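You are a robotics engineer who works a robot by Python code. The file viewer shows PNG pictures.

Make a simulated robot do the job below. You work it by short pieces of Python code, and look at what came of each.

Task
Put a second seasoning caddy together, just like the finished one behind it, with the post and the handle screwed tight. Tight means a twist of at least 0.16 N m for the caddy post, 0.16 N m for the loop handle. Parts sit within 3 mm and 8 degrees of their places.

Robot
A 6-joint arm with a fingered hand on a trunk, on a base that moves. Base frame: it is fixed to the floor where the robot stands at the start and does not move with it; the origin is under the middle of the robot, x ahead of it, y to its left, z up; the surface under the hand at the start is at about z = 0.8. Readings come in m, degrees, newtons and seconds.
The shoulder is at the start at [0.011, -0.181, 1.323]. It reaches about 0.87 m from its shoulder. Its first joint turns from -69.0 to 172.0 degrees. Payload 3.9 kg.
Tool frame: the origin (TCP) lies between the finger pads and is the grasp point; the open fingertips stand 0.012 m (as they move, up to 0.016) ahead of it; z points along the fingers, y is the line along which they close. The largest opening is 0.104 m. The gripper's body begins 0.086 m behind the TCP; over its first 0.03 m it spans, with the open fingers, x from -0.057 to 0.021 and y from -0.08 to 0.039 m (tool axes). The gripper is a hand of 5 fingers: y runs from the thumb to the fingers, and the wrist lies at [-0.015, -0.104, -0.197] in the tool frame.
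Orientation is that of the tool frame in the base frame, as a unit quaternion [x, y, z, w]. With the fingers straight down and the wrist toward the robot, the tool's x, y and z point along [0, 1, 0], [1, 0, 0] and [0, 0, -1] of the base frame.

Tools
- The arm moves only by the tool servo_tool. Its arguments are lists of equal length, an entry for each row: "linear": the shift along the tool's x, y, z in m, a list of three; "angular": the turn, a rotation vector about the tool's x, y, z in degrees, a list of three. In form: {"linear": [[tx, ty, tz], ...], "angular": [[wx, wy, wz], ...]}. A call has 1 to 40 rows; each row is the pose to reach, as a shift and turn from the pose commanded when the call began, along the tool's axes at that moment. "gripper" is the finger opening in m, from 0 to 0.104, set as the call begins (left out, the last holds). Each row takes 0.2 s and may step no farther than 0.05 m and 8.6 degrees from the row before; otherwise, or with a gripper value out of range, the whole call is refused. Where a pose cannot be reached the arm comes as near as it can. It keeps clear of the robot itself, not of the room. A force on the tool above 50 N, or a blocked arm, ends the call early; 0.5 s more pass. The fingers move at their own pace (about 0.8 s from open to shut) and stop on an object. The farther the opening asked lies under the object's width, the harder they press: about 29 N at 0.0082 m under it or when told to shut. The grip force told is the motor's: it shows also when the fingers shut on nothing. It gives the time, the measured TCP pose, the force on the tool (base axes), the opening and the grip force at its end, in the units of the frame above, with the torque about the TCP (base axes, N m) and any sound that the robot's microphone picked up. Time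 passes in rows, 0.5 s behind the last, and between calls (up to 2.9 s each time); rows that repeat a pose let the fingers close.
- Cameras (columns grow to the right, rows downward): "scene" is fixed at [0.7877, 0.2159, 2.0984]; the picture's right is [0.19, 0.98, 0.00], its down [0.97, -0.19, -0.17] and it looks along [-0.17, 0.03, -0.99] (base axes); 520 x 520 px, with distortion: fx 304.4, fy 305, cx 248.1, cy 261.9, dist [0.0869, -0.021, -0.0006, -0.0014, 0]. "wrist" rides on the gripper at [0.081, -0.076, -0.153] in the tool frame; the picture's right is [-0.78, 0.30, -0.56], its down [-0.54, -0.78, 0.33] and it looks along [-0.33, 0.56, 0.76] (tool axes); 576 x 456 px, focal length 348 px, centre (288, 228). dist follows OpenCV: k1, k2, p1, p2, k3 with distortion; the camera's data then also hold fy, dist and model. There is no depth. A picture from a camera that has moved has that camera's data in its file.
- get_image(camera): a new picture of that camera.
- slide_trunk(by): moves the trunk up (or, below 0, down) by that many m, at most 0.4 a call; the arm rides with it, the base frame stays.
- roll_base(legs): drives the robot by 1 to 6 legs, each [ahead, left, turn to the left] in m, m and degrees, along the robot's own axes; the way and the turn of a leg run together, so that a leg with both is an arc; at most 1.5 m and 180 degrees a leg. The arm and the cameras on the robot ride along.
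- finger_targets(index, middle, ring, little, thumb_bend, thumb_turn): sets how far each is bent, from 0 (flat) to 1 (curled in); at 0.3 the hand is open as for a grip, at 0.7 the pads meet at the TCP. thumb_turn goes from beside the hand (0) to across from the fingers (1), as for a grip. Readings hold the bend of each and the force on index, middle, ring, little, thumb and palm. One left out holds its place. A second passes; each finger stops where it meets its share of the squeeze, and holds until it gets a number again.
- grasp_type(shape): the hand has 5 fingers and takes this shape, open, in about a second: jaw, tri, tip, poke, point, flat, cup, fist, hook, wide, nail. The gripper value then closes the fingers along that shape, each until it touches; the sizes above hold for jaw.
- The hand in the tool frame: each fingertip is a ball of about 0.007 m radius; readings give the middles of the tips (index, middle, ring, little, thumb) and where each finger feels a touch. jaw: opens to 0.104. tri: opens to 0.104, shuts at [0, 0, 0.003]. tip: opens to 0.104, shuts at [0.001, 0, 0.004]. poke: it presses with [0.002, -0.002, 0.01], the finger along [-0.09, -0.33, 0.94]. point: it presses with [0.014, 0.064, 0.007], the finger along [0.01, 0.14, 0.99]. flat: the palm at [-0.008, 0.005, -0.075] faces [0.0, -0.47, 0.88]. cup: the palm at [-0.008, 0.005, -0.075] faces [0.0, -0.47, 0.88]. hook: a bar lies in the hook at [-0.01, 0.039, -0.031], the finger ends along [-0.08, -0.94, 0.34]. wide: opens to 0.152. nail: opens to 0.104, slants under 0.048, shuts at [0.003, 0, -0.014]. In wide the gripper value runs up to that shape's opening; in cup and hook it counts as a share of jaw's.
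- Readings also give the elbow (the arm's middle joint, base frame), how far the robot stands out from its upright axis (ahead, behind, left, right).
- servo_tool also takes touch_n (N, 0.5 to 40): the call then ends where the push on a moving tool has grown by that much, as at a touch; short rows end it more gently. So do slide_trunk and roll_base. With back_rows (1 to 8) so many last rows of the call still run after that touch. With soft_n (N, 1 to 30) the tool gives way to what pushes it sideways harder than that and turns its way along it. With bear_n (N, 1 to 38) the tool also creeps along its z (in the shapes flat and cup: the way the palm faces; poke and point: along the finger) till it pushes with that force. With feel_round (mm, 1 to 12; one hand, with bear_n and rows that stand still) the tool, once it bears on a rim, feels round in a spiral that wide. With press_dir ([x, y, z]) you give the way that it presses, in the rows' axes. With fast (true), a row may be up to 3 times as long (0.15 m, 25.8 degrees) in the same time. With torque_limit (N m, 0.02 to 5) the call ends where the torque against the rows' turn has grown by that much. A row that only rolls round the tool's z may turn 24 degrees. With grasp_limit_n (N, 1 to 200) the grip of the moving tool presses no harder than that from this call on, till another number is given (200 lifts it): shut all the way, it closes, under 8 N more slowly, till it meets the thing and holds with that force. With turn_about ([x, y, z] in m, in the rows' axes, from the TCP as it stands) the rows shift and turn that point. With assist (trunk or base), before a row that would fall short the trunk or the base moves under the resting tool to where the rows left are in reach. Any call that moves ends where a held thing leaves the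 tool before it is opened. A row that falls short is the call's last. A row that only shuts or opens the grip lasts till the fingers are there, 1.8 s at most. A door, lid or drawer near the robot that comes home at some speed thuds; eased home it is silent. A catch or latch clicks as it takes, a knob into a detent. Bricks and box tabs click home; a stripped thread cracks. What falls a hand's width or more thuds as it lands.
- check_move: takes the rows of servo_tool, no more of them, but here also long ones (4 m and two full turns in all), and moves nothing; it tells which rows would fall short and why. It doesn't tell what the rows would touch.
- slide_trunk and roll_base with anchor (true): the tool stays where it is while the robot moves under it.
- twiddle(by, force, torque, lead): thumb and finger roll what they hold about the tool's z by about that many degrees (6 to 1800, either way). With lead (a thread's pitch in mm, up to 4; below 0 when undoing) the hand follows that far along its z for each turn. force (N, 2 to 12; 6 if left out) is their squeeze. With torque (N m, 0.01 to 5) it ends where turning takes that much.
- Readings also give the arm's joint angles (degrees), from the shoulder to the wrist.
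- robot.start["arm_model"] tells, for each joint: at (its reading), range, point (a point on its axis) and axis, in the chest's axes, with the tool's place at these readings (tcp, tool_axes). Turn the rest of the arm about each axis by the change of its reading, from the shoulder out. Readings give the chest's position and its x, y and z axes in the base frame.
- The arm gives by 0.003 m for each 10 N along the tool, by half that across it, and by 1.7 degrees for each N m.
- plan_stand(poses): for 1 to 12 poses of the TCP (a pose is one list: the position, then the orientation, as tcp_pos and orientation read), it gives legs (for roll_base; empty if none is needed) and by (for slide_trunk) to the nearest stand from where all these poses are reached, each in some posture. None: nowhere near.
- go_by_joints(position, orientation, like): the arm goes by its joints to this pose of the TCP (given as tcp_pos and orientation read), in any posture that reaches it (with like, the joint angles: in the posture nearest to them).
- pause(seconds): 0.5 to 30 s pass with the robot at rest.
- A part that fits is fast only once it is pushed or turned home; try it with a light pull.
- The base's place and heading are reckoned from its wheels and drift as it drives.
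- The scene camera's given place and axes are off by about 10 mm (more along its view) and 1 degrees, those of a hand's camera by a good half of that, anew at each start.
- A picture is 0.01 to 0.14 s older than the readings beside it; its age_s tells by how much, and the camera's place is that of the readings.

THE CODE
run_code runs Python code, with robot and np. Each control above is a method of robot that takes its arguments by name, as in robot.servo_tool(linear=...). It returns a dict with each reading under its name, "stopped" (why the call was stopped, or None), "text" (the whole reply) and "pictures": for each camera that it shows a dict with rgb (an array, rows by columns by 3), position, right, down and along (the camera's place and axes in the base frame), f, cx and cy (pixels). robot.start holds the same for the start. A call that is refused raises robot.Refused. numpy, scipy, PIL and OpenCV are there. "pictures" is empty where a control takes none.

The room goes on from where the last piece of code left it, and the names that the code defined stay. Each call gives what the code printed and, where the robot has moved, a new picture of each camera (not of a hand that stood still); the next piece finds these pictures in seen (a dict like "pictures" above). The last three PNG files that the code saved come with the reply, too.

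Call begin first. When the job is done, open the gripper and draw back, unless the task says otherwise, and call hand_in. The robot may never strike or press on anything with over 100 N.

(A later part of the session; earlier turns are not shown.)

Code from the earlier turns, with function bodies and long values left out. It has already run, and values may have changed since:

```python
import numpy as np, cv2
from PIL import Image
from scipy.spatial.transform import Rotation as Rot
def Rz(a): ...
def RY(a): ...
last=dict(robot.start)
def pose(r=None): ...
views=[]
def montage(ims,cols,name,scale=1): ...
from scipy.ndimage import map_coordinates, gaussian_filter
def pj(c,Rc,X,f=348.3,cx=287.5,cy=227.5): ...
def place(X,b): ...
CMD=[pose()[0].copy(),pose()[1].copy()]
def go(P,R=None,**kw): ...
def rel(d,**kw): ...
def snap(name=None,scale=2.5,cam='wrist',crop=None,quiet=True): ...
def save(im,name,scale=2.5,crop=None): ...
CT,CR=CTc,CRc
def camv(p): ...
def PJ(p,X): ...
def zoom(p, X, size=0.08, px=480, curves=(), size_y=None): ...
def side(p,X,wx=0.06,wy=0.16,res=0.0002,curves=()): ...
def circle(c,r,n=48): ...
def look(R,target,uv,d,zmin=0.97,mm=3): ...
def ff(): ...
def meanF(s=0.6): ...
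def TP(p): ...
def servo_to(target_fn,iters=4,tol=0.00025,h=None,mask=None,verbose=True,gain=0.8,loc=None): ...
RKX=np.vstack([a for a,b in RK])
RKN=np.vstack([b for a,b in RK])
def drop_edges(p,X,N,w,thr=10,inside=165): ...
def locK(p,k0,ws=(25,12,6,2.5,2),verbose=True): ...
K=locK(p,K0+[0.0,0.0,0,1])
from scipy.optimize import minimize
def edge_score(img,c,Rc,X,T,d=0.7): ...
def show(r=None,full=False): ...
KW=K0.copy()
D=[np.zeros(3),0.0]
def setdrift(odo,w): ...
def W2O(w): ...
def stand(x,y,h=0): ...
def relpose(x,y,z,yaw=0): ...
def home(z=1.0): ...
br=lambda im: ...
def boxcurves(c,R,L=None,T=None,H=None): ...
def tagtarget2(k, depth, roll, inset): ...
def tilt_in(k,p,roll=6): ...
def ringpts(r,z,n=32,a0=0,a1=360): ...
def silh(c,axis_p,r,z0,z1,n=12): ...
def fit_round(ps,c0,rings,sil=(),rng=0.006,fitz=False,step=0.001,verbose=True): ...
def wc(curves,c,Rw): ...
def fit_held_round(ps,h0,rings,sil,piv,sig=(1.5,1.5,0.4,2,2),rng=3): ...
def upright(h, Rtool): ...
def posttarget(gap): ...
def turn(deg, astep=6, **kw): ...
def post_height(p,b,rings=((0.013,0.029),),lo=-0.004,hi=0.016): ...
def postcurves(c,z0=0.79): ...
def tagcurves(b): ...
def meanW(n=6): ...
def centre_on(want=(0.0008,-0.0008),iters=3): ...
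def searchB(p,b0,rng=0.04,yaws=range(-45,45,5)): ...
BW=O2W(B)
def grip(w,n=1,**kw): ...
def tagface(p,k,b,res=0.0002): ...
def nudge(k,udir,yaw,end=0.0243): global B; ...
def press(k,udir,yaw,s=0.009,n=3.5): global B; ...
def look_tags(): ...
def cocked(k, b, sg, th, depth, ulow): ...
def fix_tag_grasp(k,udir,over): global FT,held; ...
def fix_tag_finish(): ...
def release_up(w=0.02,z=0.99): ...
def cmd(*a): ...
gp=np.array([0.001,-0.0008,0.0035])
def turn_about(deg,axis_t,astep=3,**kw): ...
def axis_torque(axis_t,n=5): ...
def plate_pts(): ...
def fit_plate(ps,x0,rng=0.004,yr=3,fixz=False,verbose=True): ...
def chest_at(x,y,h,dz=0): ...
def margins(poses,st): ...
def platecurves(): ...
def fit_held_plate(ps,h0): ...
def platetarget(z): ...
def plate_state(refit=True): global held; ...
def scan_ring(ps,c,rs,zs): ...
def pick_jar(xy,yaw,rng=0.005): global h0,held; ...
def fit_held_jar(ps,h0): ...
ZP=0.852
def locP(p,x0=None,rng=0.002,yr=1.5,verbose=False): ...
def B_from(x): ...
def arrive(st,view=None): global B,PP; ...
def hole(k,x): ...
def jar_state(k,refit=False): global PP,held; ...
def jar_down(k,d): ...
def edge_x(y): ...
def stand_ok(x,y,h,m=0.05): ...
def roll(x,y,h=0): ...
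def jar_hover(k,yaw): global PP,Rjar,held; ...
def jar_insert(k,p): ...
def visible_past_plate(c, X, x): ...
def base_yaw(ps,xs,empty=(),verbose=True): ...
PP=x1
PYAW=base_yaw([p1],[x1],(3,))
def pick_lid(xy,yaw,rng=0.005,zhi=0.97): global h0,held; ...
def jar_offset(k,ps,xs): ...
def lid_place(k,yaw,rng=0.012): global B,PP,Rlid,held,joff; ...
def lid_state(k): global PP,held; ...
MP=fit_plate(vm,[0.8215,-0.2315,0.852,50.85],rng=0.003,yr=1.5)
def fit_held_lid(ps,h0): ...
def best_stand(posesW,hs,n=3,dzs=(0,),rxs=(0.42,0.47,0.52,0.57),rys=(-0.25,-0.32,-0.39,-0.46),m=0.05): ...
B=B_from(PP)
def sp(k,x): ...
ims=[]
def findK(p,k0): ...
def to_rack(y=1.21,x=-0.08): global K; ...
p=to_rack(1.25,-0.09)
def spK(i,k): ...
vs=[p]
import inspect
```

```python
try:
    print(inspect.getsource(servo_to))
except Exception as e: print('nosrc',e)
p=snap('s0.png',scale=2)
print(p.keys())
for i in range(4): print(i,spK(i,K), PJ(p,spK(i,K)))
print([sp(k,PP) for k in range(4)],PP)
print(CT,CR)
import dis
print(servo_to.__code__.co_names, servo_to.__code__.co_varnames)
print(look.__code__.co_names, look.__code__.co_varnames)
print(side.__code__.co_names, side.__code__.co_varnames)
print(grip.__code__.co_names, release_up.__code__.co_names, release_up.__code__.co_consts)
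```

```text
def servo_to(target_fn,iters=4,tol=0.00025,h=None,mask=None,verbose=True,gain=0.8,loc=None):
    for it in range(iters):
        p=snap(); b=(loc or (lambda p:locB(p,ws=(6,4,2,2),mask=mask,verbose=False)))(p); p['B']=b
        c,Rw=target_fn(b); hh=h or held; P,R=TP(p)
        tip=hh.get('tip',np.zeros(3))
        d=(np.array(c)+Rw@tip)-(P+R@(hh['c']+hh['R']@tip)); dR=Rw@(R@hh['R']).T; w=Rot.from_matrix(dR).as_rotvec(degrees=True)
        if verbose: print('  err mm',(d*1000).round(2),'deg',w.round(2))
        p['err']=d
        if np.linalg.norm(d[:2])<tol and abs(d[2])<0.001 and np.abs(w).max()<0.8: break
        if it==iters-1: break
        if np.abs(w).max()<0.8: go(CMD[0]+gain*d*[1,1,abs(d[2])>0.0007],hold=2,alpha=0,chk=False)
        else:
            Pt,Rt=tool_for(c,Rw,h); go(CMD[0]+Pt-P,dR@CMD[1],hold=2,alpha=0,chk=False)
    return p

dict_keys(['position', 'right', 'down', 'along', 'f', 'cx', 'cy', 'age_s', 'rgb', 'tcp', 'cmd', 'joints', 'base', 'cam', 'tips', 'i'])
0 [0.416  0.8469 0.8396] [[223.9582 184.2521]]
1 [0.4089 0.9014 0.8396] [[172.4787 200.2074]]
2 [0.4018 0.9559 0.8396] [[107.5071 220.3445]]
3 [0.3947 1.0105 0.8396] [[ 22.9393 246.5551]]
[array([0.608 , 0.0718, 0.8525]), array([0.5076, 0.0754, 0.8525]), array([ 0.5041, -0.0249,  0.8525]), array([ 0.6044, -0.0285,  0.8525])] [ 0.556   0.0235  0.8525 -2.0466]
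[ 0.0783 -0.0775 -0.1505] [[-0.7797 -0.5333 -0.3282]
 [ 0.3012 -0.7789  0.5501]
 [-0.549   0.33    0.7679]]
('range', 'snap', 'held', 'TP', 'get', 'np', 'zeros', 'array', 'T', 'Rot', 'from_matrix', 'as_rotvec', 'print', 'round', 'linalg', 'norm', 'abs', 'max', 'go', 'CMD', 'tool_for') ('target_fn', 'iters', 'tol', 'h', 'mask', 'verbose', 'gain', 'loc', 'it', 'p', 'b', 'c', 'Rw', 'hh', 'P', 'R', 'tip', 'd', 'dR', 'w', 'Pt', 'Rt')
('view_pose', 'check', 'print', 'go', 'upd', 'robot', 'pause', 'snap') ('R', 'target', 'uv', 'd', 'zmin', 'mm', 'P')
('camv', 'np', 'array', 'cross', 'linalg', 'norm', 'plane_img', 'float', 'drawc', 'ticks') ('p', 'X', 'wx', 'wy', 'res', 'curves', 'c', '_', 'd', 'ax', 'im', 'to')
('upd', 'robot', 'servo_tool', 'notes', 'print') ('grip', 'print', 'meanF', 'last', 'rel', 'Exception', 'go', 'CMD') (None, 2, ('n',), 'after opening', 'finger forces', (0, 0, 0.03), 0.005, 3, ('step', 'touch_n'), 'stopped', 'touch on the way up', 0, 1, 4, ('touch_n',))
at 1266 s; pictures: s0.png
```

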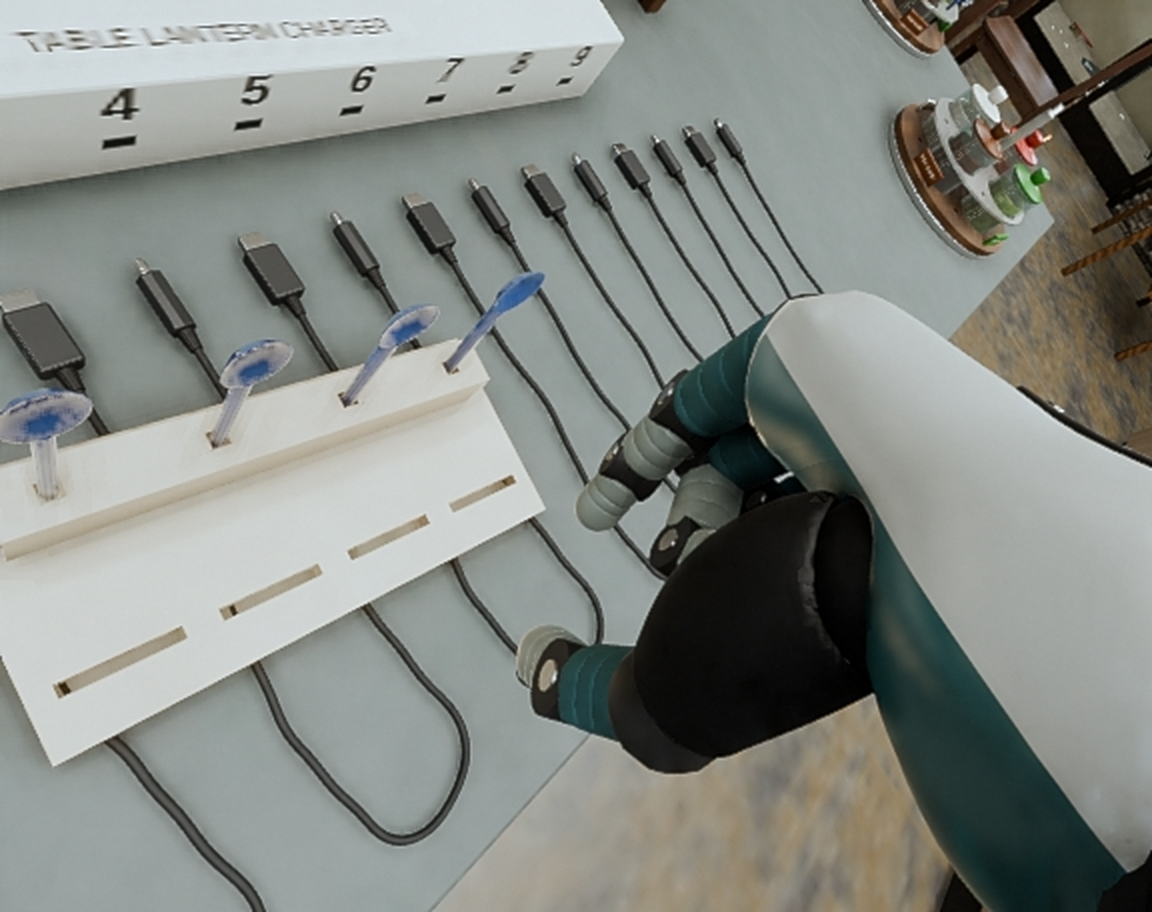

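```python
print(len(views))
for v in views[-8:]:
    c,_=camv(v); print(v['i'],v['cam'],c,v['base'],[PJ(v,spK(i,K)+[0,0,0.068])[0].round(0).tolist() for i in range(4)])
vs=[v for v in views[-8:] if v['cam']=='wrist' and np.allclose(v['base'],last['robot x, y, heading'],atol=0.002)]
for i in (0,3):
    ims=[side(v,spK(i,K)+[0,0,0.04],wx=0.05,wy=0.12,res=0.0002) for v in vs]
    montage(ims,len(ims),f'sp{i}.png')
```

```text
289
281 wrist [ 0.5819 -0.0311  1.0622] [0.1031, -0.3431, 83.0] [[582.0, 178.0], [588.0, 177.0], [594.0, 177.0], [599.0, 176.0]]
282 wrist [ 0.582  -0.0308  1.0628] [0.1031, -0.3431, 83.0] [[581.0, 178.0], [587.0, 177.0], [593.0, 177.0], [598.0, 176.0]]
283 wrist [ 0.5818 -0.0298  1.0616] [0.1031, -0.3431, 83.0] [[582.0, 178.0], [588.0, 177.0], [594.0, 176.0], [599.0, 176.0]]
284 wrist [ 0.5821 -0.0308  1.0498] [0.1031, -0.3431, 83.0] [[589.0, 175.0], [595.0, 174.0], [600.0, 173.0], [605.0, 173.0]]
285 wrist [0.2445 0.9686 1.1704] [-0.2187, 1.2071, 7.6] [[300.0, 273.0], [254.0, 243.0], [202.0, 209.0], [143.0, 172.0]]
286 wrist [0.2433 0.8682 1.1141] [-0.2187, 1.2071, 7.6] [[250.0, 176.0], [187.0, 130.0], [114.0, 78.0], [29.0, 17.0]]
287 wrist [0.3098 1.0204 1.1188] [-0.2187, 1.2071, 7.6] [[258.0, 149.0], [200.0, 163.0], [124.0, 182.0], [18.0, 208.0]]
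288 wrist [0.3098 1.0204 1.1188] [-0.2187, 1.2071, 7.6] [[258.0, 149.0], [200.0, 163.0], [124.0, 182.0], [18.0, 208.0]]
at 1266 s; pictures: sp0.png, sp3.png
```

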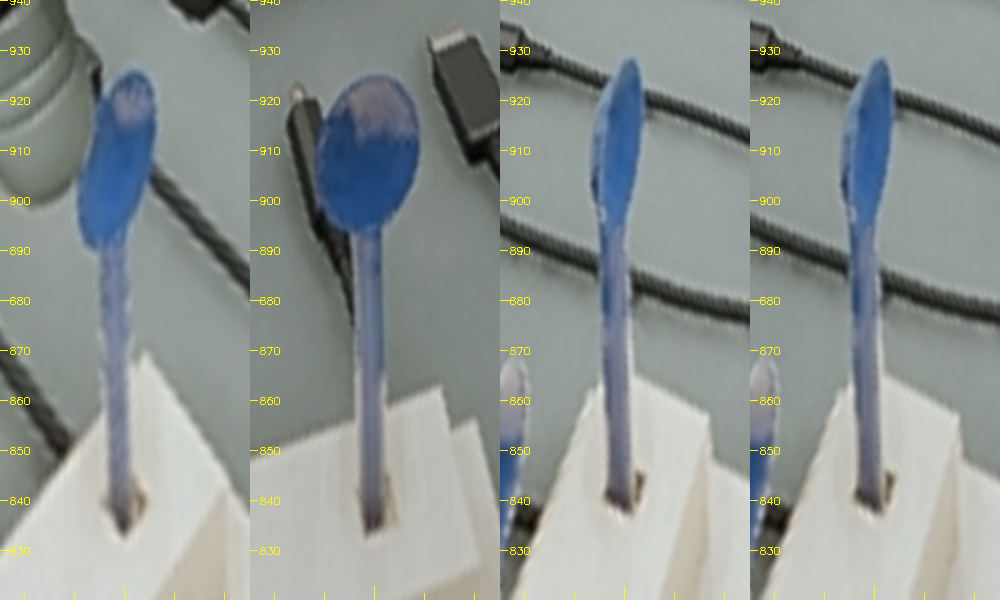

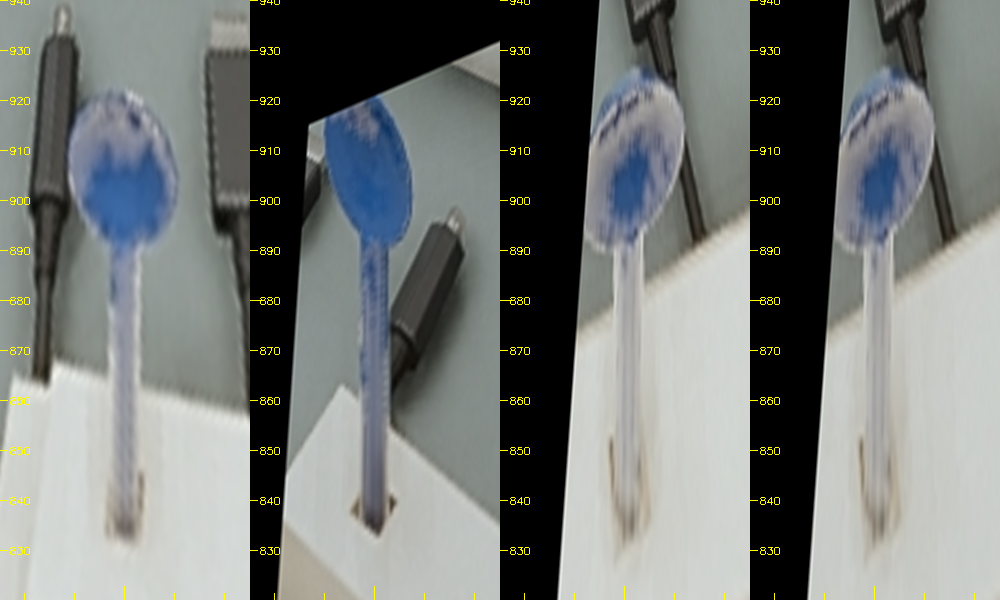

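```python
SA,SB,SL=0.011,0.015,0.106
def spoon_pts(cl,zlo=-0.06,y0=0.0,n=20):
    a=np.radians(np.linspace(-65,245,36)); X=np.stack([SA*np.cos(a),np.full(36,y0),SB*np.sin(a)],1); T=np.stack([-SA*np.sin(a),0*a,SB*np.cos(a)],1); T/=np.linalg.norm(T,axis=1)[:,None]
    Xs,Ts=silh(cl,np.zeros(3),0.0025,zlo,-0.018,n)
    return np.vstack([X,Xs]),np.vstack([T,Ts])
def spoon_curves(c,Rw,cam,zlo=-SL):
    a=np.radians(np.linspace(0,360,48)); e=np.stack([SA*np.cos(a),0*a,SB*np.sin(a)],1)
    Xs,_=silh(Rw.T@(cam-c),np.zeros(3),0.0025,zlo,-0.015,2)
    return wc([e,Xs[:2],Xs[2:],circle([0,0,zlo],0.0025,16)],c,Rw)
def fit_spoon(ps,c0,R0_,zlo=-0.06,sig=(5,5,2,4,4,15),verbose=True,starts=None):
    imgs=[gaussian_filter(p['rgb'].astype(float),(0.6,0.6,0)) for p in ps]; cams=[camv(p) for p in ps]
    mods=[spoon_pts(R0_.T@(c-c0),zlo) for c,_ in cams]; sig=np.array(sig,float)
    def mk(x): return c0+R0_@np.array(x[:3])*1e-3, R0_@Rot.from_rotvec(np.radians(x[3:6])).as_matrix()
    def cost(x):
        c,R=mk(x); return -np.mean([edge_score(im,cc,Rc,c+X@R.T,T@R.T).mean() for im,(cc,Rc),(X,T) in zip(imgs,cams,mods)])+0.05*np.sum((x/sig)**2)
    st=sorted([(cost(x),tuple(x)) for x in [np.array([a,b,0,-b*0.7,a*0.7,0.]) for a in np.arange(-4,4.1,1) for b in np.arange(-4,4.1,1)]])[:3]
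    best=min([minimize(cost,np.array(x),method='Powell',options=dict(xtol=0.01,ftol=1e-4)) for _,x in st],key=lambda s:s.fun)
    if verbose: print('spoon fit',best.x.round(2),round(best.fun,2))
    return mk(best.x)
SPN={}
ims=[]
for i in range(4):
    c0=spK(i,K)+[0,0,0.068]; Rs=Rz(K[3]-90)
    c,Rw=fit_spoon(vs[:3],c0,Rs); SPN[i]=(c,Rw); print(i,c,Rw[:,2],np.degrees(np.arctan2(Rw[1,1],Rw[0,1])))
    ims+=[side(v,c-[0,0,0.03],wx=0.04,wy=0.1,res=0.0002,curves=spoon_curves(c,Rw,camv(v)[0],-0.068)) for v in vs[:3]]
montage(ims,6,'a.png')
```

```text
spoon fit [-1.08  1.53 -0.17 -0.41  0.28 -2.12] -6.18
0 [0.4174 0.8481 0.9074] [ 0.0077 -0.0041  1.    ] 5.325063489524182
spoon fit [-0.16  0.22 -1.94 -0.33  0.3  -2.24] -5.53
1 [0.4091 0.9016 0.9056] [ 0.0064 -0.0045  1.    ] 5.201830209886626
spoon fit [-0.49 -0.85 -0.56  0.42 -0.31 -0.78] -5.64
2 [0.4009 0.9563 0.907 ] [-0.0079  0.0044  1.    ] 6.656294766625754
spoon fit [-0.36 -2.    0.78  1.58 -1.06 -0.98] -5.11
3 [0.3926 1.0106 0.9083] [-0.0295  0.0151  0.9994] 6.477136673089484
at 1266 s; pictures: a.png
```

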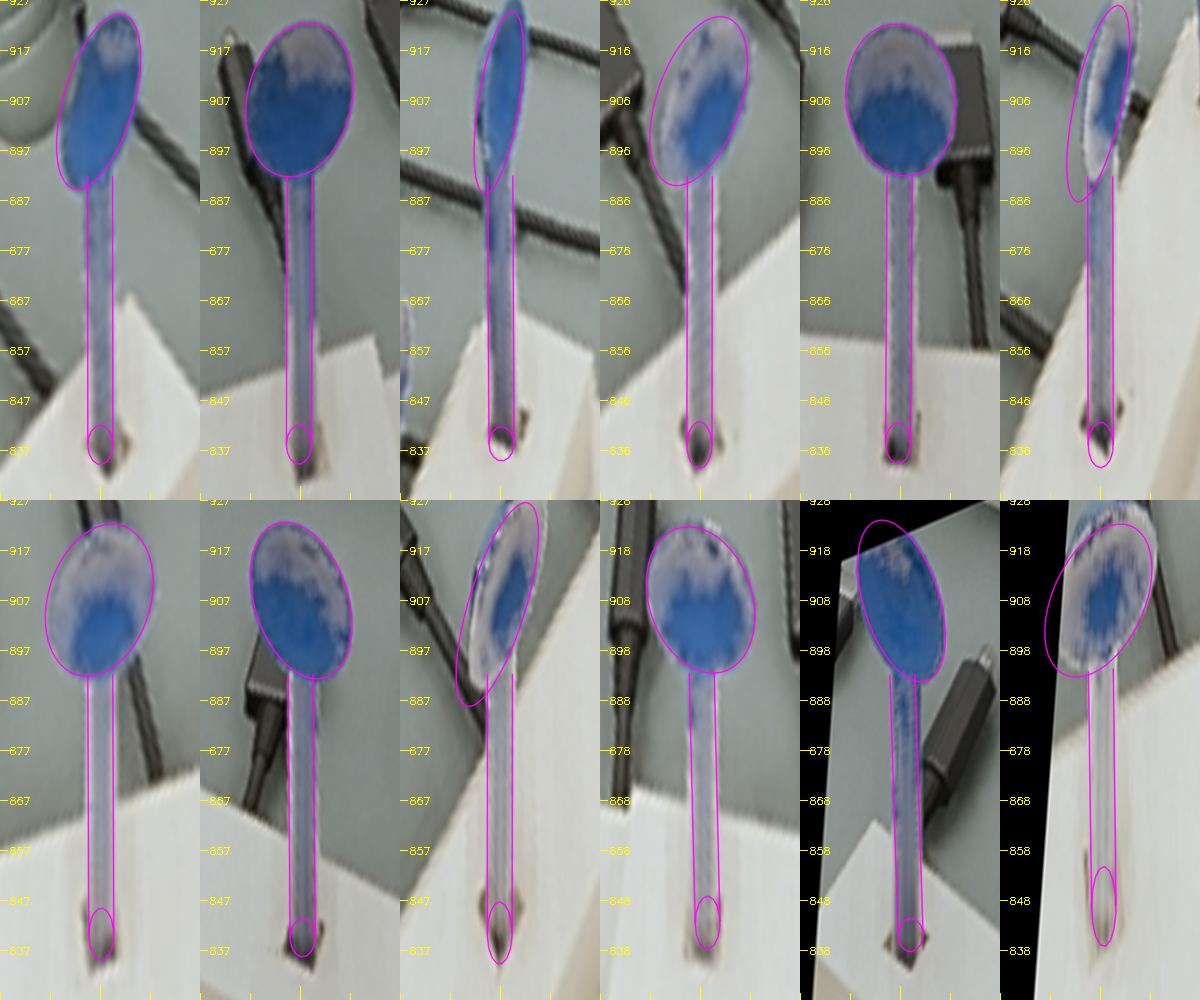

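```python
SY0=-0.002
def spoon_pts(cl,zlo=-0.06,n=20):
    a=np.radians(np.linspace(-65,245,36)); X=np.stack([SA*np.cos(a),np.full(36,SY0),SB*np.sin(a)],1); T=np.stack([-SA*np.sin(a),0*a,SB*np.cos(a)],1); T/=np.linalg.norm(T,axis=1)[:,None]
    Xs,Ts=silh(cl,np.zeros(3),0.0025,zlo,-0.018,n)
    return np.vstack([X,Xs]),np.vstack([T,Ts])
def spoon_curves(c,Rw,cam,zlo=-SL):
    a=np.radians(np.linspace(0,360,48)); e=np.stack([SA*np.cos(a),0*a+SY0,SB*np.sin(a)],1)
    Xs,_=silh(Rw.T@(cam-c),np.zeros(3),0.0025,zlo,-0.015,2)
    return wc([e,Xs[:2],Xs[2:],circle([0,0,zlo],0.0025,16)],c,Rw)
for SY0 in (-0.001,-0.002,-0.003):
    print(SY0)
    for i in range(4): fit_spoon(vs[:3],spK(i,K)+[0,0,0.069],Rz(K[3]-90))
```

```text
-0.001
spoon fit [-1.31  1.74 -0.22 -0.7  -0.2   0.93] -6.32
spoon fit [ 0.39 -1.01 -0.19  0.93  0.76  0.79] -5.59
spoon fit [-0.39 -0.57 -1.06  0.02 -0.18  1.52] -5.54
spoon fit [-0.17 -1.32  0.18  1.   -0.86 -0.87] -5.25
-0.002
spoon fit [-1.41  2.5  -0.16 -1.6  -0.37  1.27] -6.39
spoon fit [-0.    0.21 -0.63 -0.37  0.58  1.79] -5.73
spoon fit [ 0.57 -0.71  1.2   1.33 -0.18 -0.83] -5.49
spoon fit [-0.12 -0.47  0.07  0.07 -0.85 -0.23] -5.31
-0.003
spoon fit [-1.36  3.35 -0.15 -2.53 -0.33  1.39] -6.34
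spoon fit [ 0.05  0.94 -0.15 -1.44  0.72  2.98] -5.78
spoon fit [ 0.09  1.03 -0.48 -0.84 -0.83 -2.58] -5.42
spoon fit [-0.09  0.4   0.14 -1.09 -0.79  0.11] -5.28
at 1266 s; pictures: none, as the robot has not moved
```

```python
SY0=-0.002
def spoon_guess(i): return spK(i,K)+[0,0,0.069],Rz(K[3]-90)
i=0
c,Rw=fit_spoon(vs[:3],*spoon_guess(i)); print(c)
Rg=RY(K[3]); Pg=c-Rg@gp
go([CMD[0][0],CMD[0][1],0.985]); go([Pg[0],Pg[1],0.985],Rg,hold=2); p1=snap()
go([Pg[0],Pg[1],0.945],hold=3,touch_n=3); p2=snap('a.png',scale=2)
c,Rw=fit_spoon(vs[:3]+[p1,p2],*spoon_guess(i)); print(c)
montage([side(v,c-[0,0,0.03],wx=0.06,wy=0.12,res=0.0002,curves=spoon_curves(c,Rw,camv(v)[0],-0.068)) for v in (p1,p2)],2,'b.png'); show()
```

```text
spoon fit [-1.41  2.5  -0.16 -1.6  -0.37  1.27] -6.39
[0.4183 0.8486 0.9084]
spoon fit [-1.21  2.25  0.15 -1.48 -0.12  0.5 ] -5.85
[0.4181 0.8484 0.9087]
t 1271.4 P [0.4186 0.8484 0.9446] rpy [ 0.1 -0.2  7.4] F [0.5, 0.1, 0.4] M [0.01, 0.02, 0.01] w 0.033 g 0.0 q [31, 27, 0, 69, 29, -66, -10]
at 1271 s; pictures: scene, wrist, a.png, b.png
```

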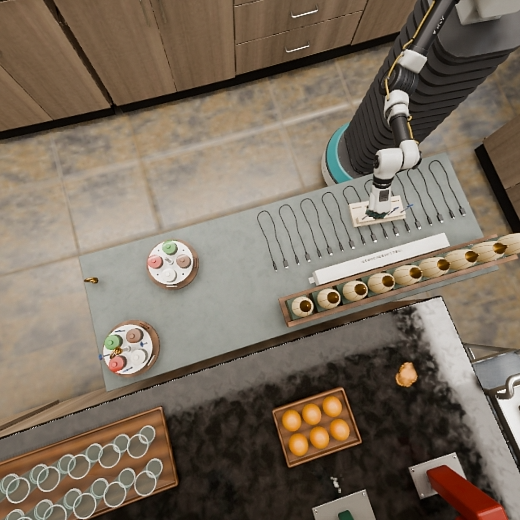

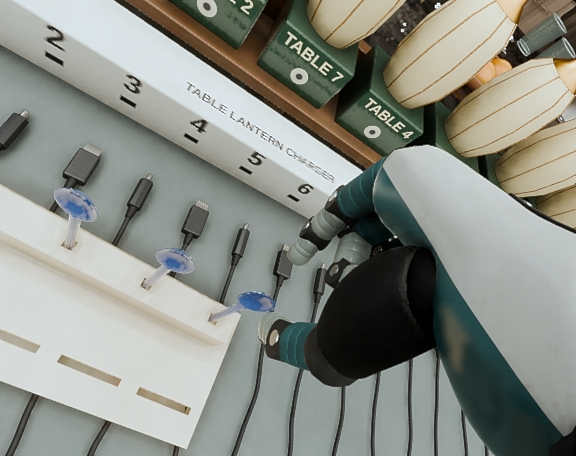

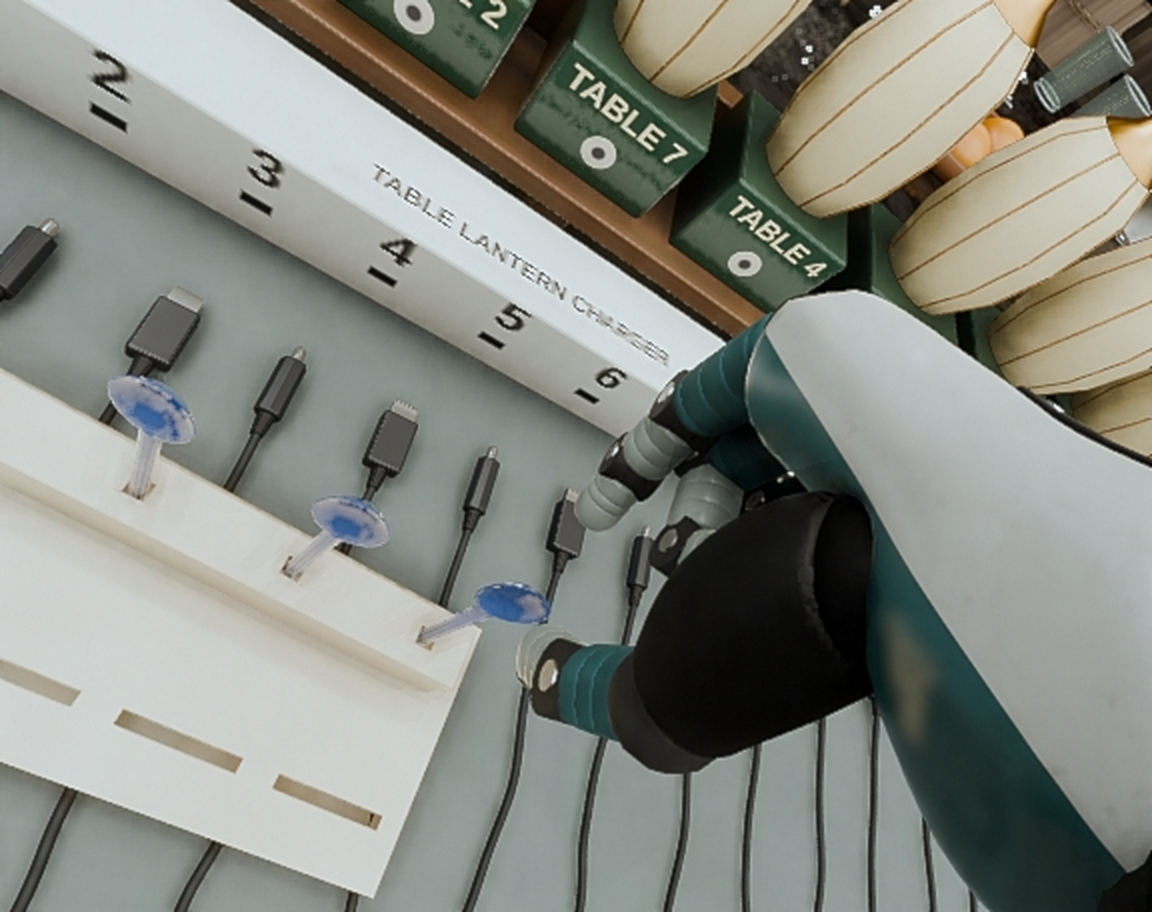

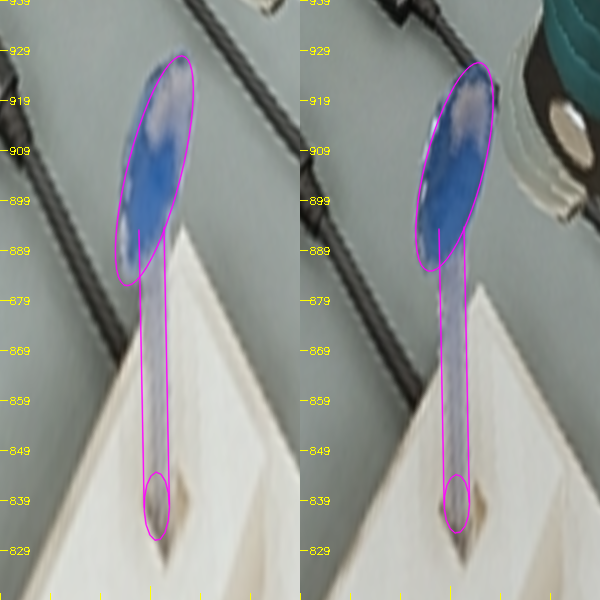

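```python
Pg=c-Rg@gp-Rg[:,1]*0.001
go(Pg,hold=2,touch_n=3); show()
p3=snap()
grip(0.012,n=3); 
grip(0.0,n=7,grasp_limit_n=8); ff(); print(meanF()); p4=snap()
montage([zoom(v,c-[0,0,0.02],size=0.08,px=600) for v in (p3,p4)],2,'a.png')
```

```text
t 1274.2 P [0.4192 0.8467 0.9115] rpy [ 0.1 -0.2  7.4] F [-1.0, -0.6, -0.1] M [0.04, 0.03, 0.0] w 0.033 g 0.0 q [31, 26, 0, 64, 29, -60, -12]
w 0.0016 g 8.2 ff [7.0, 0.0, 0.1, 0.1, 6.9, 0.0] tips [[0.0031, 0.0049, 0.0029], [-0.0086, -0.0039, -0.0576], [0.0006, -0.0096, 0.0034]]
[-0.13  0.08  0.11]
at 1279 s; pictures: scene, wrist, a.png
```

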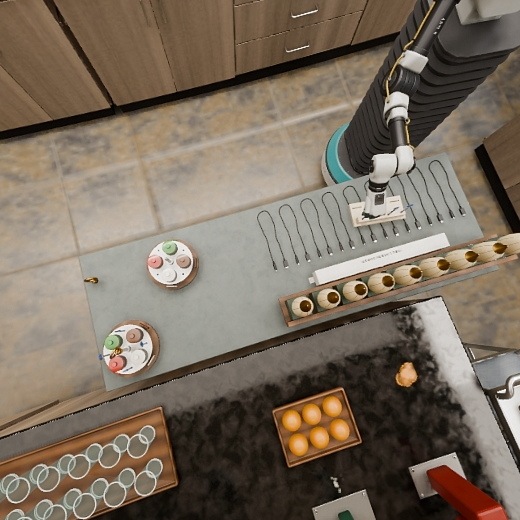

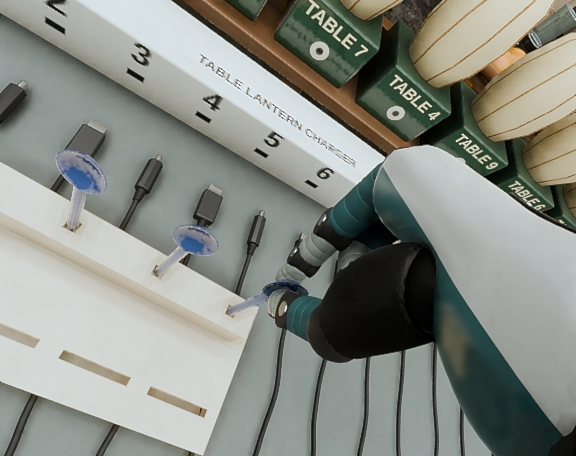

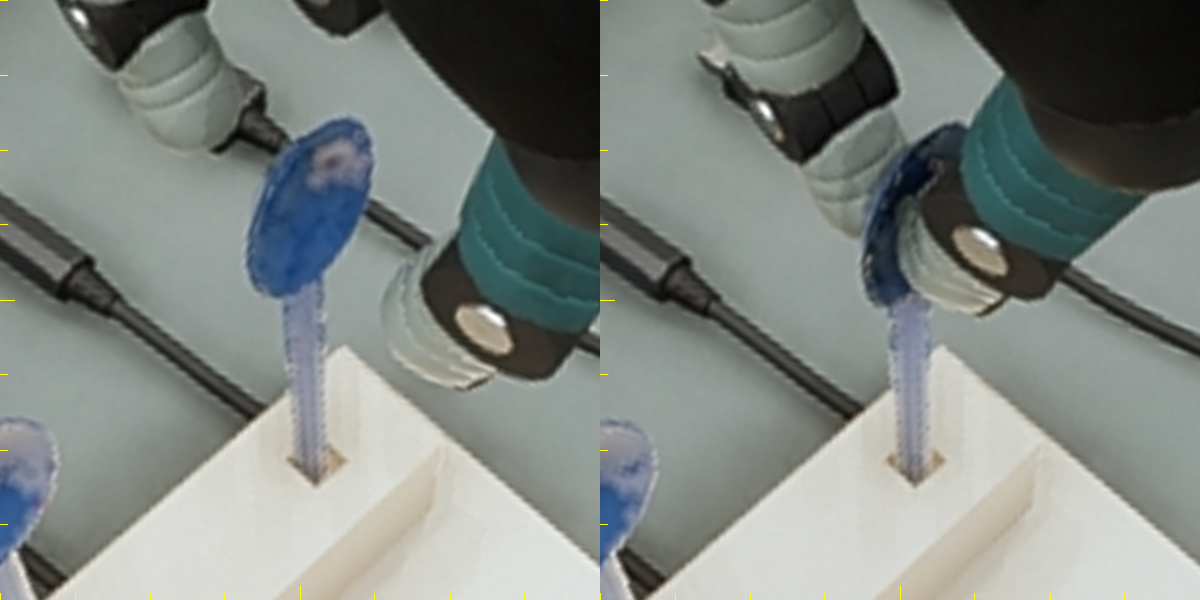

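```python
pg=p4
rel([0,0,0.02],step=0.005,touch_n=3); ff(); pa=snap()
rel([0,0,0.025],step=0.006,touch_n=3); ff(); print(meanF()); pb=snap()
rel([0,0,0.02],step=0.01); ff(); pc=snap()
montage([zoom(v,TP(v)[0]-[0,0,0.05],size=0.06,px=400,size_y=0.1) for v in (pg,pa,pb,pc)],4,'a.png')
```

```text
w 0.0016 g 8.1 ff [7.4, 0.0, 0.0, 0.0, 7.3, 0.0] tips [[0.0031, 0.0049, 0.0029], [-0.0093, -0.0018, -0.0589], [-0.0003, -0.0105, 0.0024]]
w 0.0016 g 8.2 ff [7.3, 0.0, 0.0, 0.0, 7.3, 0.0] tips [[0.0031, 0.0049, 0.0029], [-0.0093, -0.0018, -0.0589], [-0.0002, -0.0094, 0.0021]]
[-0.05  0.33 -0.33]
w 0.0016 g 8.7 ff [7.3, 0.0, 0.0, 0.1, 7.3, 0.0] tips [[0.0031, 0.0049, 0.0029], [-0.0093, -0.0018, -0.0589], [-0.0002, -0.0094, 0.0021]]
at 1283 s; pictures: scene, wrist, a.png
```

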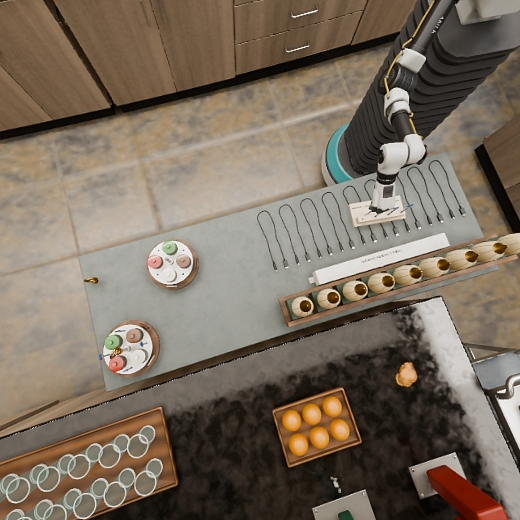

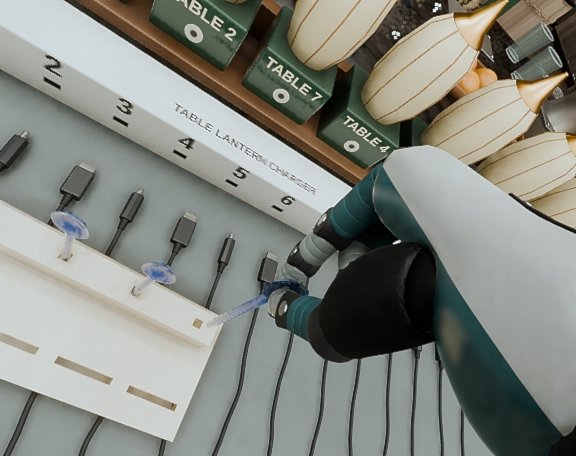

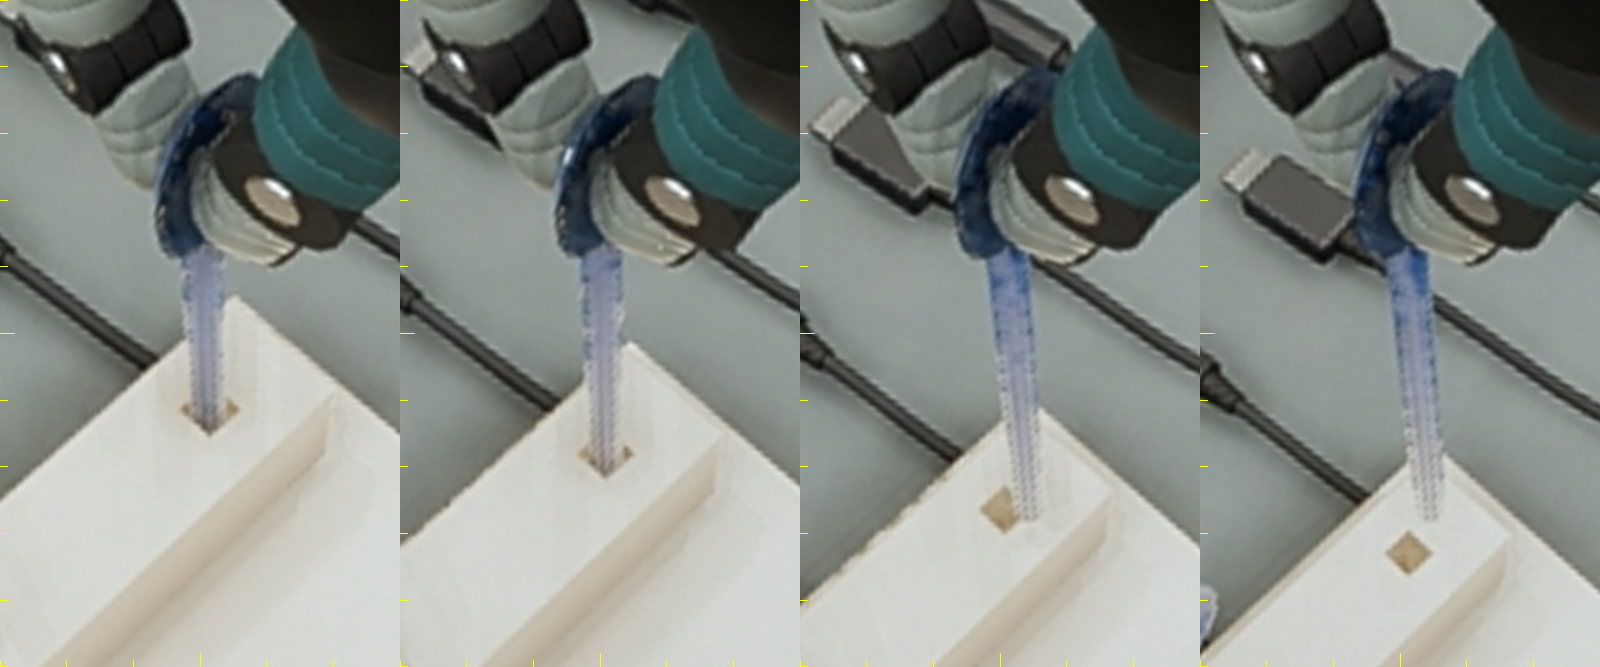

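```python
rel([0,0,0.03])
hs=[]
for d in ([0.0,-0.04,0],[-0.03,-0.02,0],[-0.04,0.0,0]):
    rel(d,hold=2); hs.append(snap())
print(hs[0]['rgb'].shape)
def rc(p,u,v,w=40,h=40,s=12):
    im=p['rgb'][v-h//2:v+h//2,u-w//2:u+w//2]; return np.ascontiguousarray(np.array(Image.fromarray(im).resize((w*s,h*s),Image.BICUBIC)))
montage([rc(p,250,305,110,70,7) for p in hs+[pc]],2,'a.png'); ff()
```

```text
(456, 576, 3)
w 0.0017 g 8.3 ff [7.3, 0.0, 0.1, 0.1, 7.4, 0.1] tips [[0.0015, 0.006, 0.0041], [-0.0093, -0.0018, -0.0589], [0.0014, -0.0088, 0.0017]]
at 1287 s; pictures: scene, wrist, a.png
```

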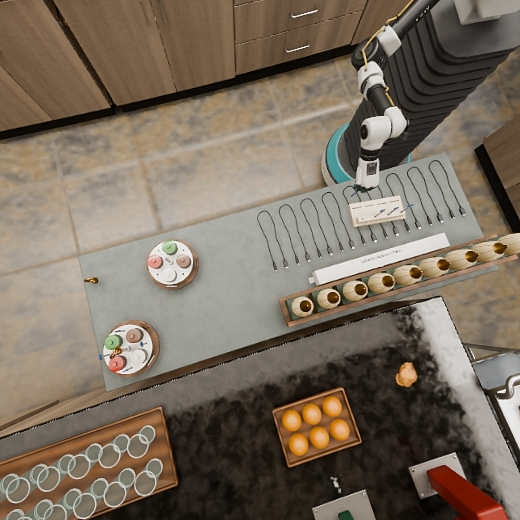

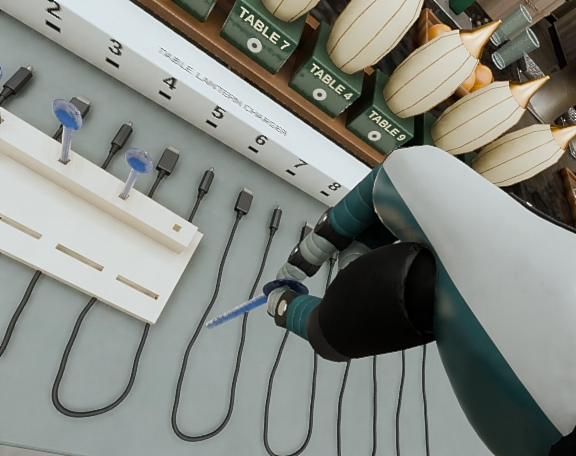

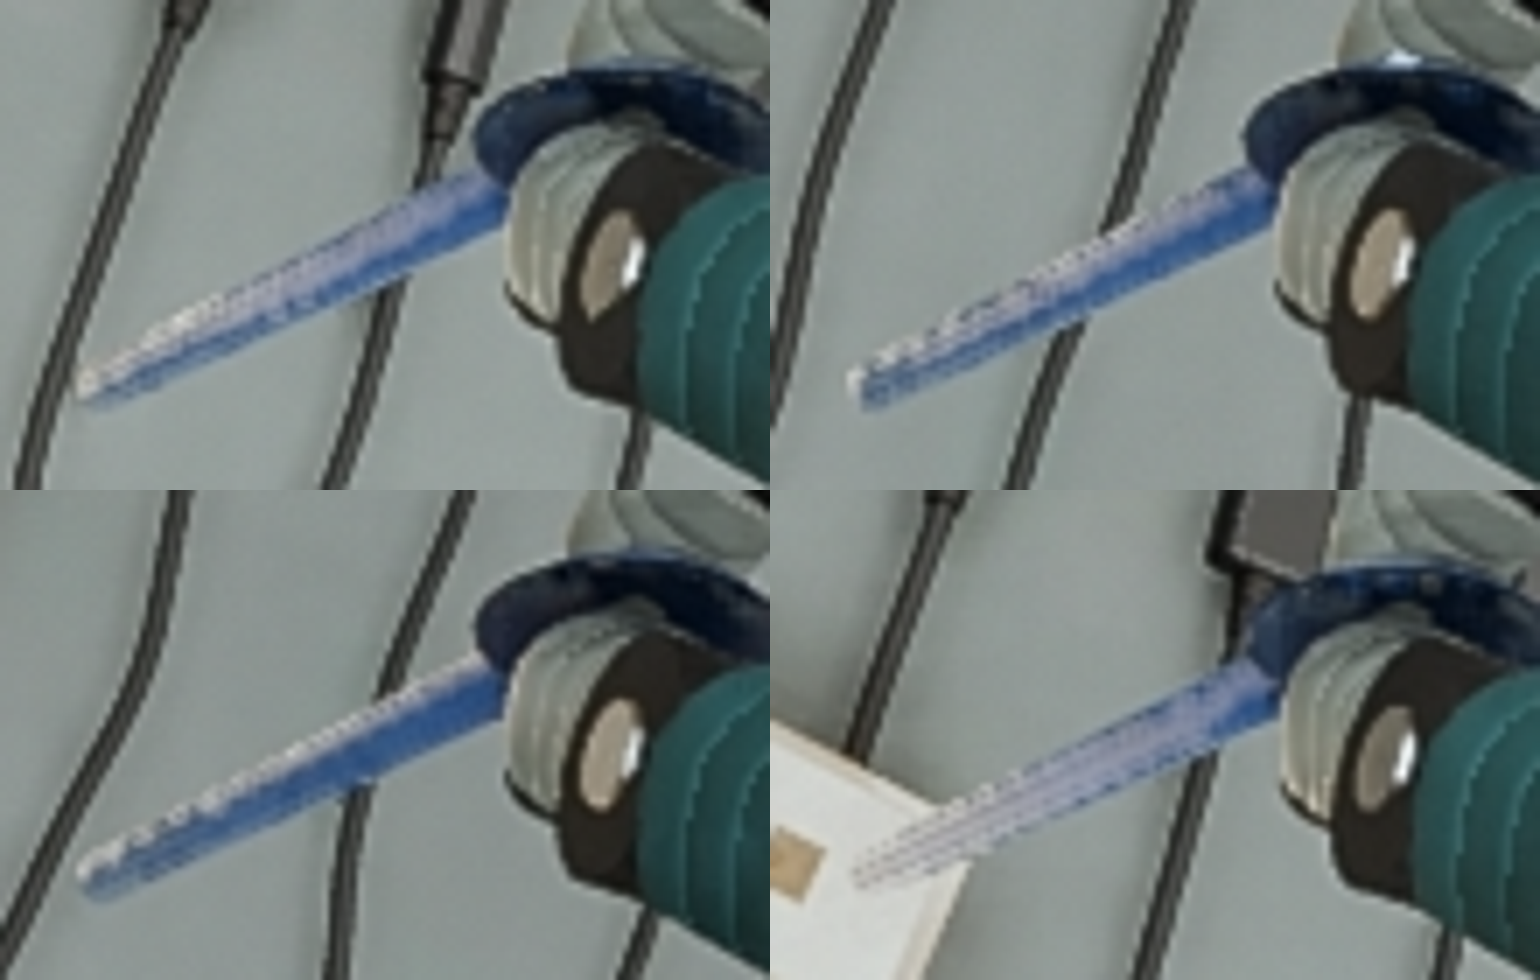

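```python
SL=0.105
def held_spoon_pts(h):
    cl=h['R'].T@(CT-h['c'])
    Xs,Ts=silh(cl,np.zeros(3),0.0025,-SL+0.004,-0.045,22)
    az=np.degrees(np.arctan2(-cl[1],-cl[0])); Xe,Te=ringpts(0.0024,-SL+0.0004,9,az-60,az+60)
    a=np.radians(np.linspace(-65,245,48)); X=np.stack([SA*np.cos(a),np.full(48,SY0*h.get('sg',1)),SB*np.sin(a)],1); T=np.stack([-SA*np.sin(a),0*a,SB*np.cos(a)],1); T/=np.linalg.norm(T,axis=1)[:,None]
    return (Xs,Ts),(Xe,Te),(X,T)
def held_overlay(p,h,s=7,u0=250,v0=305,w=130,hh=80,extra=()):
    im=rc(p,u0,v0,w,hh,s)
    for cv in spoon_curves(h['c'],h['R'],CT):
        uv=pj(CT,CR,cv); q=(uv-[u0-w//2,v0-hh//2]+0.5)*s-0.5
        cv2.polylines(im,[(q*16).round().astype(np.int32)],False,(255,0,255),1,cv2.LINE_AA,4)
    for cv in extra:
        uv=PJ(p,cv); q=(uv-[u0-w//2,v0-hh//2]+0.5)*s-0.5
        cv2.polylines(im,[(q*16).round().astype(np.int32)],False,(0,255,0),1,cv2.LINE_AA,4)
    return im
def fit_held_spoon(ps,h0,sig=(1.2,1.2,0.3,6,6),rng=6,verbose=True):
    imgs=[gaussian_filter(p['rgb'].astype(float),(0.6,0.6,0)) for p in ps]; sig=np.array(sig,float)
    (Xs,Ts),(Xe,Te),_=held_spoon_pts(h0)
    def mk(x):
        return dict(c=h0['c']+h0['R']@(np.array(x[:3])*1e-3),R=h0['R']@Rot.from_rotvec(np.radians([x[3],x[4],0])).as_matrix(),tip=np.array([0,0,-SL]))
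    def cost(x):
        h=mk(x); f=lambda X,T:np.mean([edge_score(im,CT,CR,h['c']+X@h['R'].T,T@h['R'].T).mean() for im in imgs])
        return -f(Xs,Ts)-0.5*f(Xe,Te)+0.05*np.sum((np.array(x)/sig)**2)
    g=np.arange(-rng,rng+0.01,0.5)
    st=sorted([(cost([0,0,0,a,b]),a,b) for a in g for b in g])[:4]
    best=min([minimize(cost,np.array([0,0,0,a,b],float),method='Powell',options=dict(xtol=0.01,ftol=1e-4)) for _,a,b in st],key=lambda s:s.fun)
    h=mk(best.x)
    if verbose: print('held spoon',best.x.round(2),round(best.fun,2),'c',h['c'],'tip',h['c']+h['R']@h['tip'])
    return h
P_,R_=TP(pg); Rs0=Rz(K[3]-90)
h0=dict(c=np.array([0.0015,-0.0018,(R_.T@(c-P_))[2]]),R=R_.T@Rs0,tip=np.array([0,0,-SL])); print(R_.T@(c-P_),h0['R'].round(3))
for q in hs: fit_held_spoon([q],h0)
held=fit_held_spoon(hs,h0)
montage([held_overlay(q,held) for q in hs[1:]],1,'a.png')
```

```text
[ 0.0019 -0.0007  0.0037] [[-1.     0.002  0.001]
 [ 0.002  1.     0.004]
 [-0.001  0.004 -1.   ]]
held spoon [-0.64  0.24 -0.01 -6.4   1.35] -8.15 c [ 0.0021 -0.0016  0.0037] tip [ 0.0045 -0.0137  0.108 ]
held spoon [ 0.61 -0.59  0.02 -3.73  0.52] -7.79 c [ 0.0009 -0.0024  0.0037] tip [ 0.0017 -0.0096  0.1084]
held spoon [ 0.07  0.05 -0.01  1.78 -5.99] -9.18 c [ 0.0014 -0.0017  0.0037] tip [-0.0096  0.0011  0.1081]
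held spoon [-0.17  0.22 -0.   -1.93 -2.95] -7.73 c [ 0.0017 -0.0016  0.0037] tip [-0.0039 -0.0055  0.1085]
at 1287 s; pictures: a.png
```

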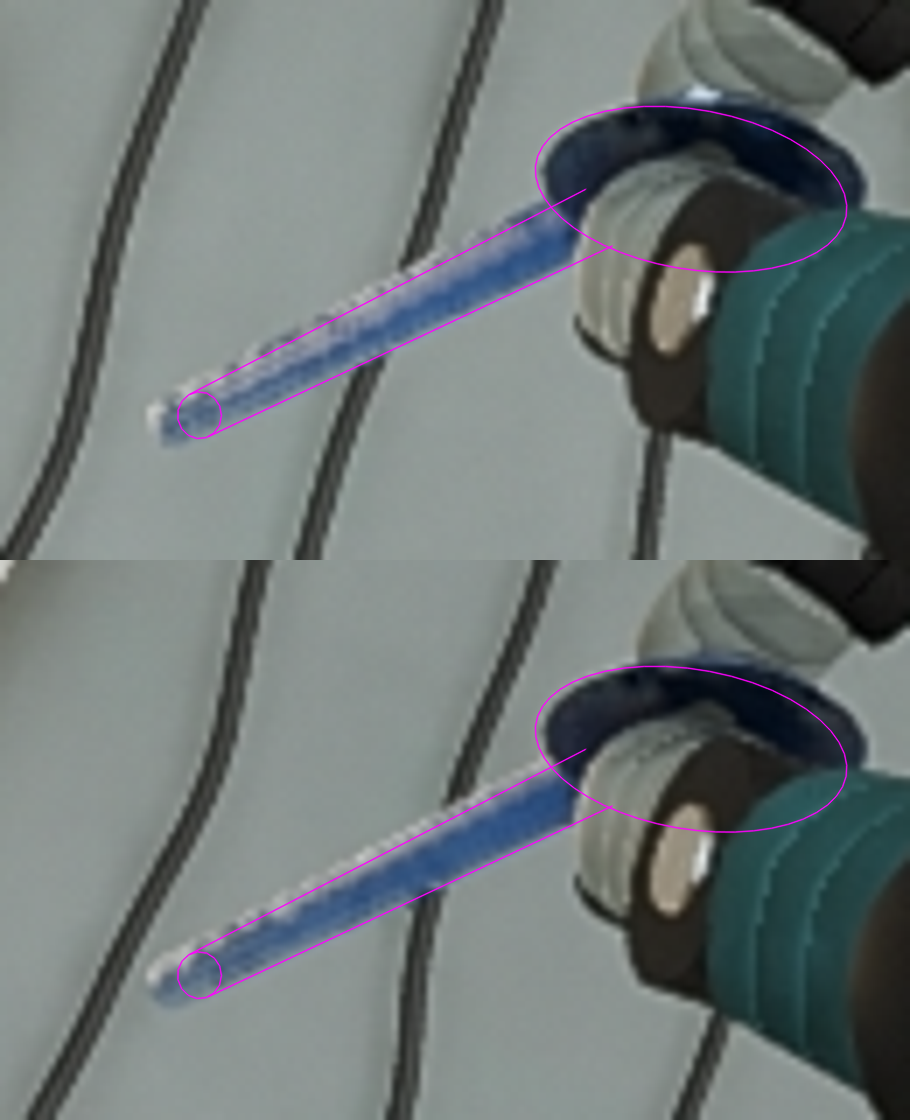

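```python
PW=np.array([BW[0],BW[1],ZP,BW[3]+PYAW])
SYAW={1:PW[3]+45+90+180-360,2:PW[3]+45+180-180,3:PW[3]+45+270-180,0:PW[3]+45}
print(SYAW)
for k,hsx in ((1,(0,)),(2,(0,15)),(0,(0,15)),(3,(45,60,75))):
    h=sp(k,PW); poses=[(np.array([h[0],h[1],z]),RY(SYAW[k])) for z in (0.915,1.03)]
    print(k,h,best_stand(poses,hsx,n=4))
```

```text
{1: np.float64(-54.550143521262385), 2: np.float64(35.44985647873759), 3: np.float64(125.44985647873756), 0: np.float64(35.44985647873758)}
1 [0.4772 0.0302 0.852 ] [(25.0, -0.093, 0.49, 0, 0.57, -0.46, 0), (23.3, -0.043, 0.49, 0, 0.52, -0.46, 0), (19.2, -0.043, 0.42, 0, 0.52, -0.39, 0), (19.1, 0.007, 0.49, 0, 0.47, -0.46, 0)]
2 [ 0.4605 -0.0688  0.852 ] [(33.8, -0.143, 0.173, 15, 0.52, -0.39, 0), (32.2, -0.191, 0.16, 15, 0.57, -0.39, 0), (30.6, -0.059, 0.391, 0, 0.52, -0.46, 0), (30.5, -0.009, 0.251, 0, 0.47, -0.32, 0)]
0 [0.5762 0.0135 0.852 ] [(33.8, -0.027, 0.256, 15, 0.52, -0.39, 0), (32.2, -0.075, 0.243, 15, 0.57, -0.39, 0), (30.6, 0.056, 0.474, 0, 0.52, -0.46, 0), (30.5, 0.106, 0.334, 0, 0.47, -0.32, 0)]
3 [ 0.5595 -0.0855  0.852 ] [(26.5, 0.061, -0.439, 75, 0.47, -0.39, 0), (25.7, 0.072, -0.289, 60, 0.42, -0.32, 0), (22.7, 0.048, -0.487, 75, 0.52, -0.39, 0), (22.7, -0.006, -0.42, 75, 0.47, -0.46, 0)]
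at 1287 s; pictures: none, as the robot has not moved
```

```python
go(*relpose(0.50,-0.33,1.04,0)); 
stand(-0.03,0.30,0); ff()
def relocate(yawW,k,z=1.0):
    global PP,B
    h=sp(k,PW); go(W2O([h[0],h[1],1.04]),RY(yawW+D[1]),hold=2); p=snap()
    b=W2O(BW); PP=fit_plate([p],[b[0],b[1],ZP,b[3]+PYAW],rng=0.025,yr=3); B=B_from(PP); setdrift(B,BW); return p
p=relocate(SYAW[2],2)
save(zoom(p,PP[:3],size=0.22,px=900,curves=[circle(sp(k,PP),0.0035) for k in range(4)]+[circle(PP[:3],0.08)]),'a.png',1)
```

```text
base [-0.0007, 0.2838, 9.0] asked [-0.009  0.268  8.789] None []
w 0.0018 g 8.3 ff [7.3, 0.0, 0.1, 0.1, 7.3, 0.0] tips [[0.0021, 0.0056, 0.0044], [-0.0093, -0.0018, -0.0589], [-0.0008, -0.0085, 0.0021]]
plate [ 0.5799  0.0396  0.8518 -0.903 ] score 7.7
at 1298 s; pictures: scene, wrist, a.png
```

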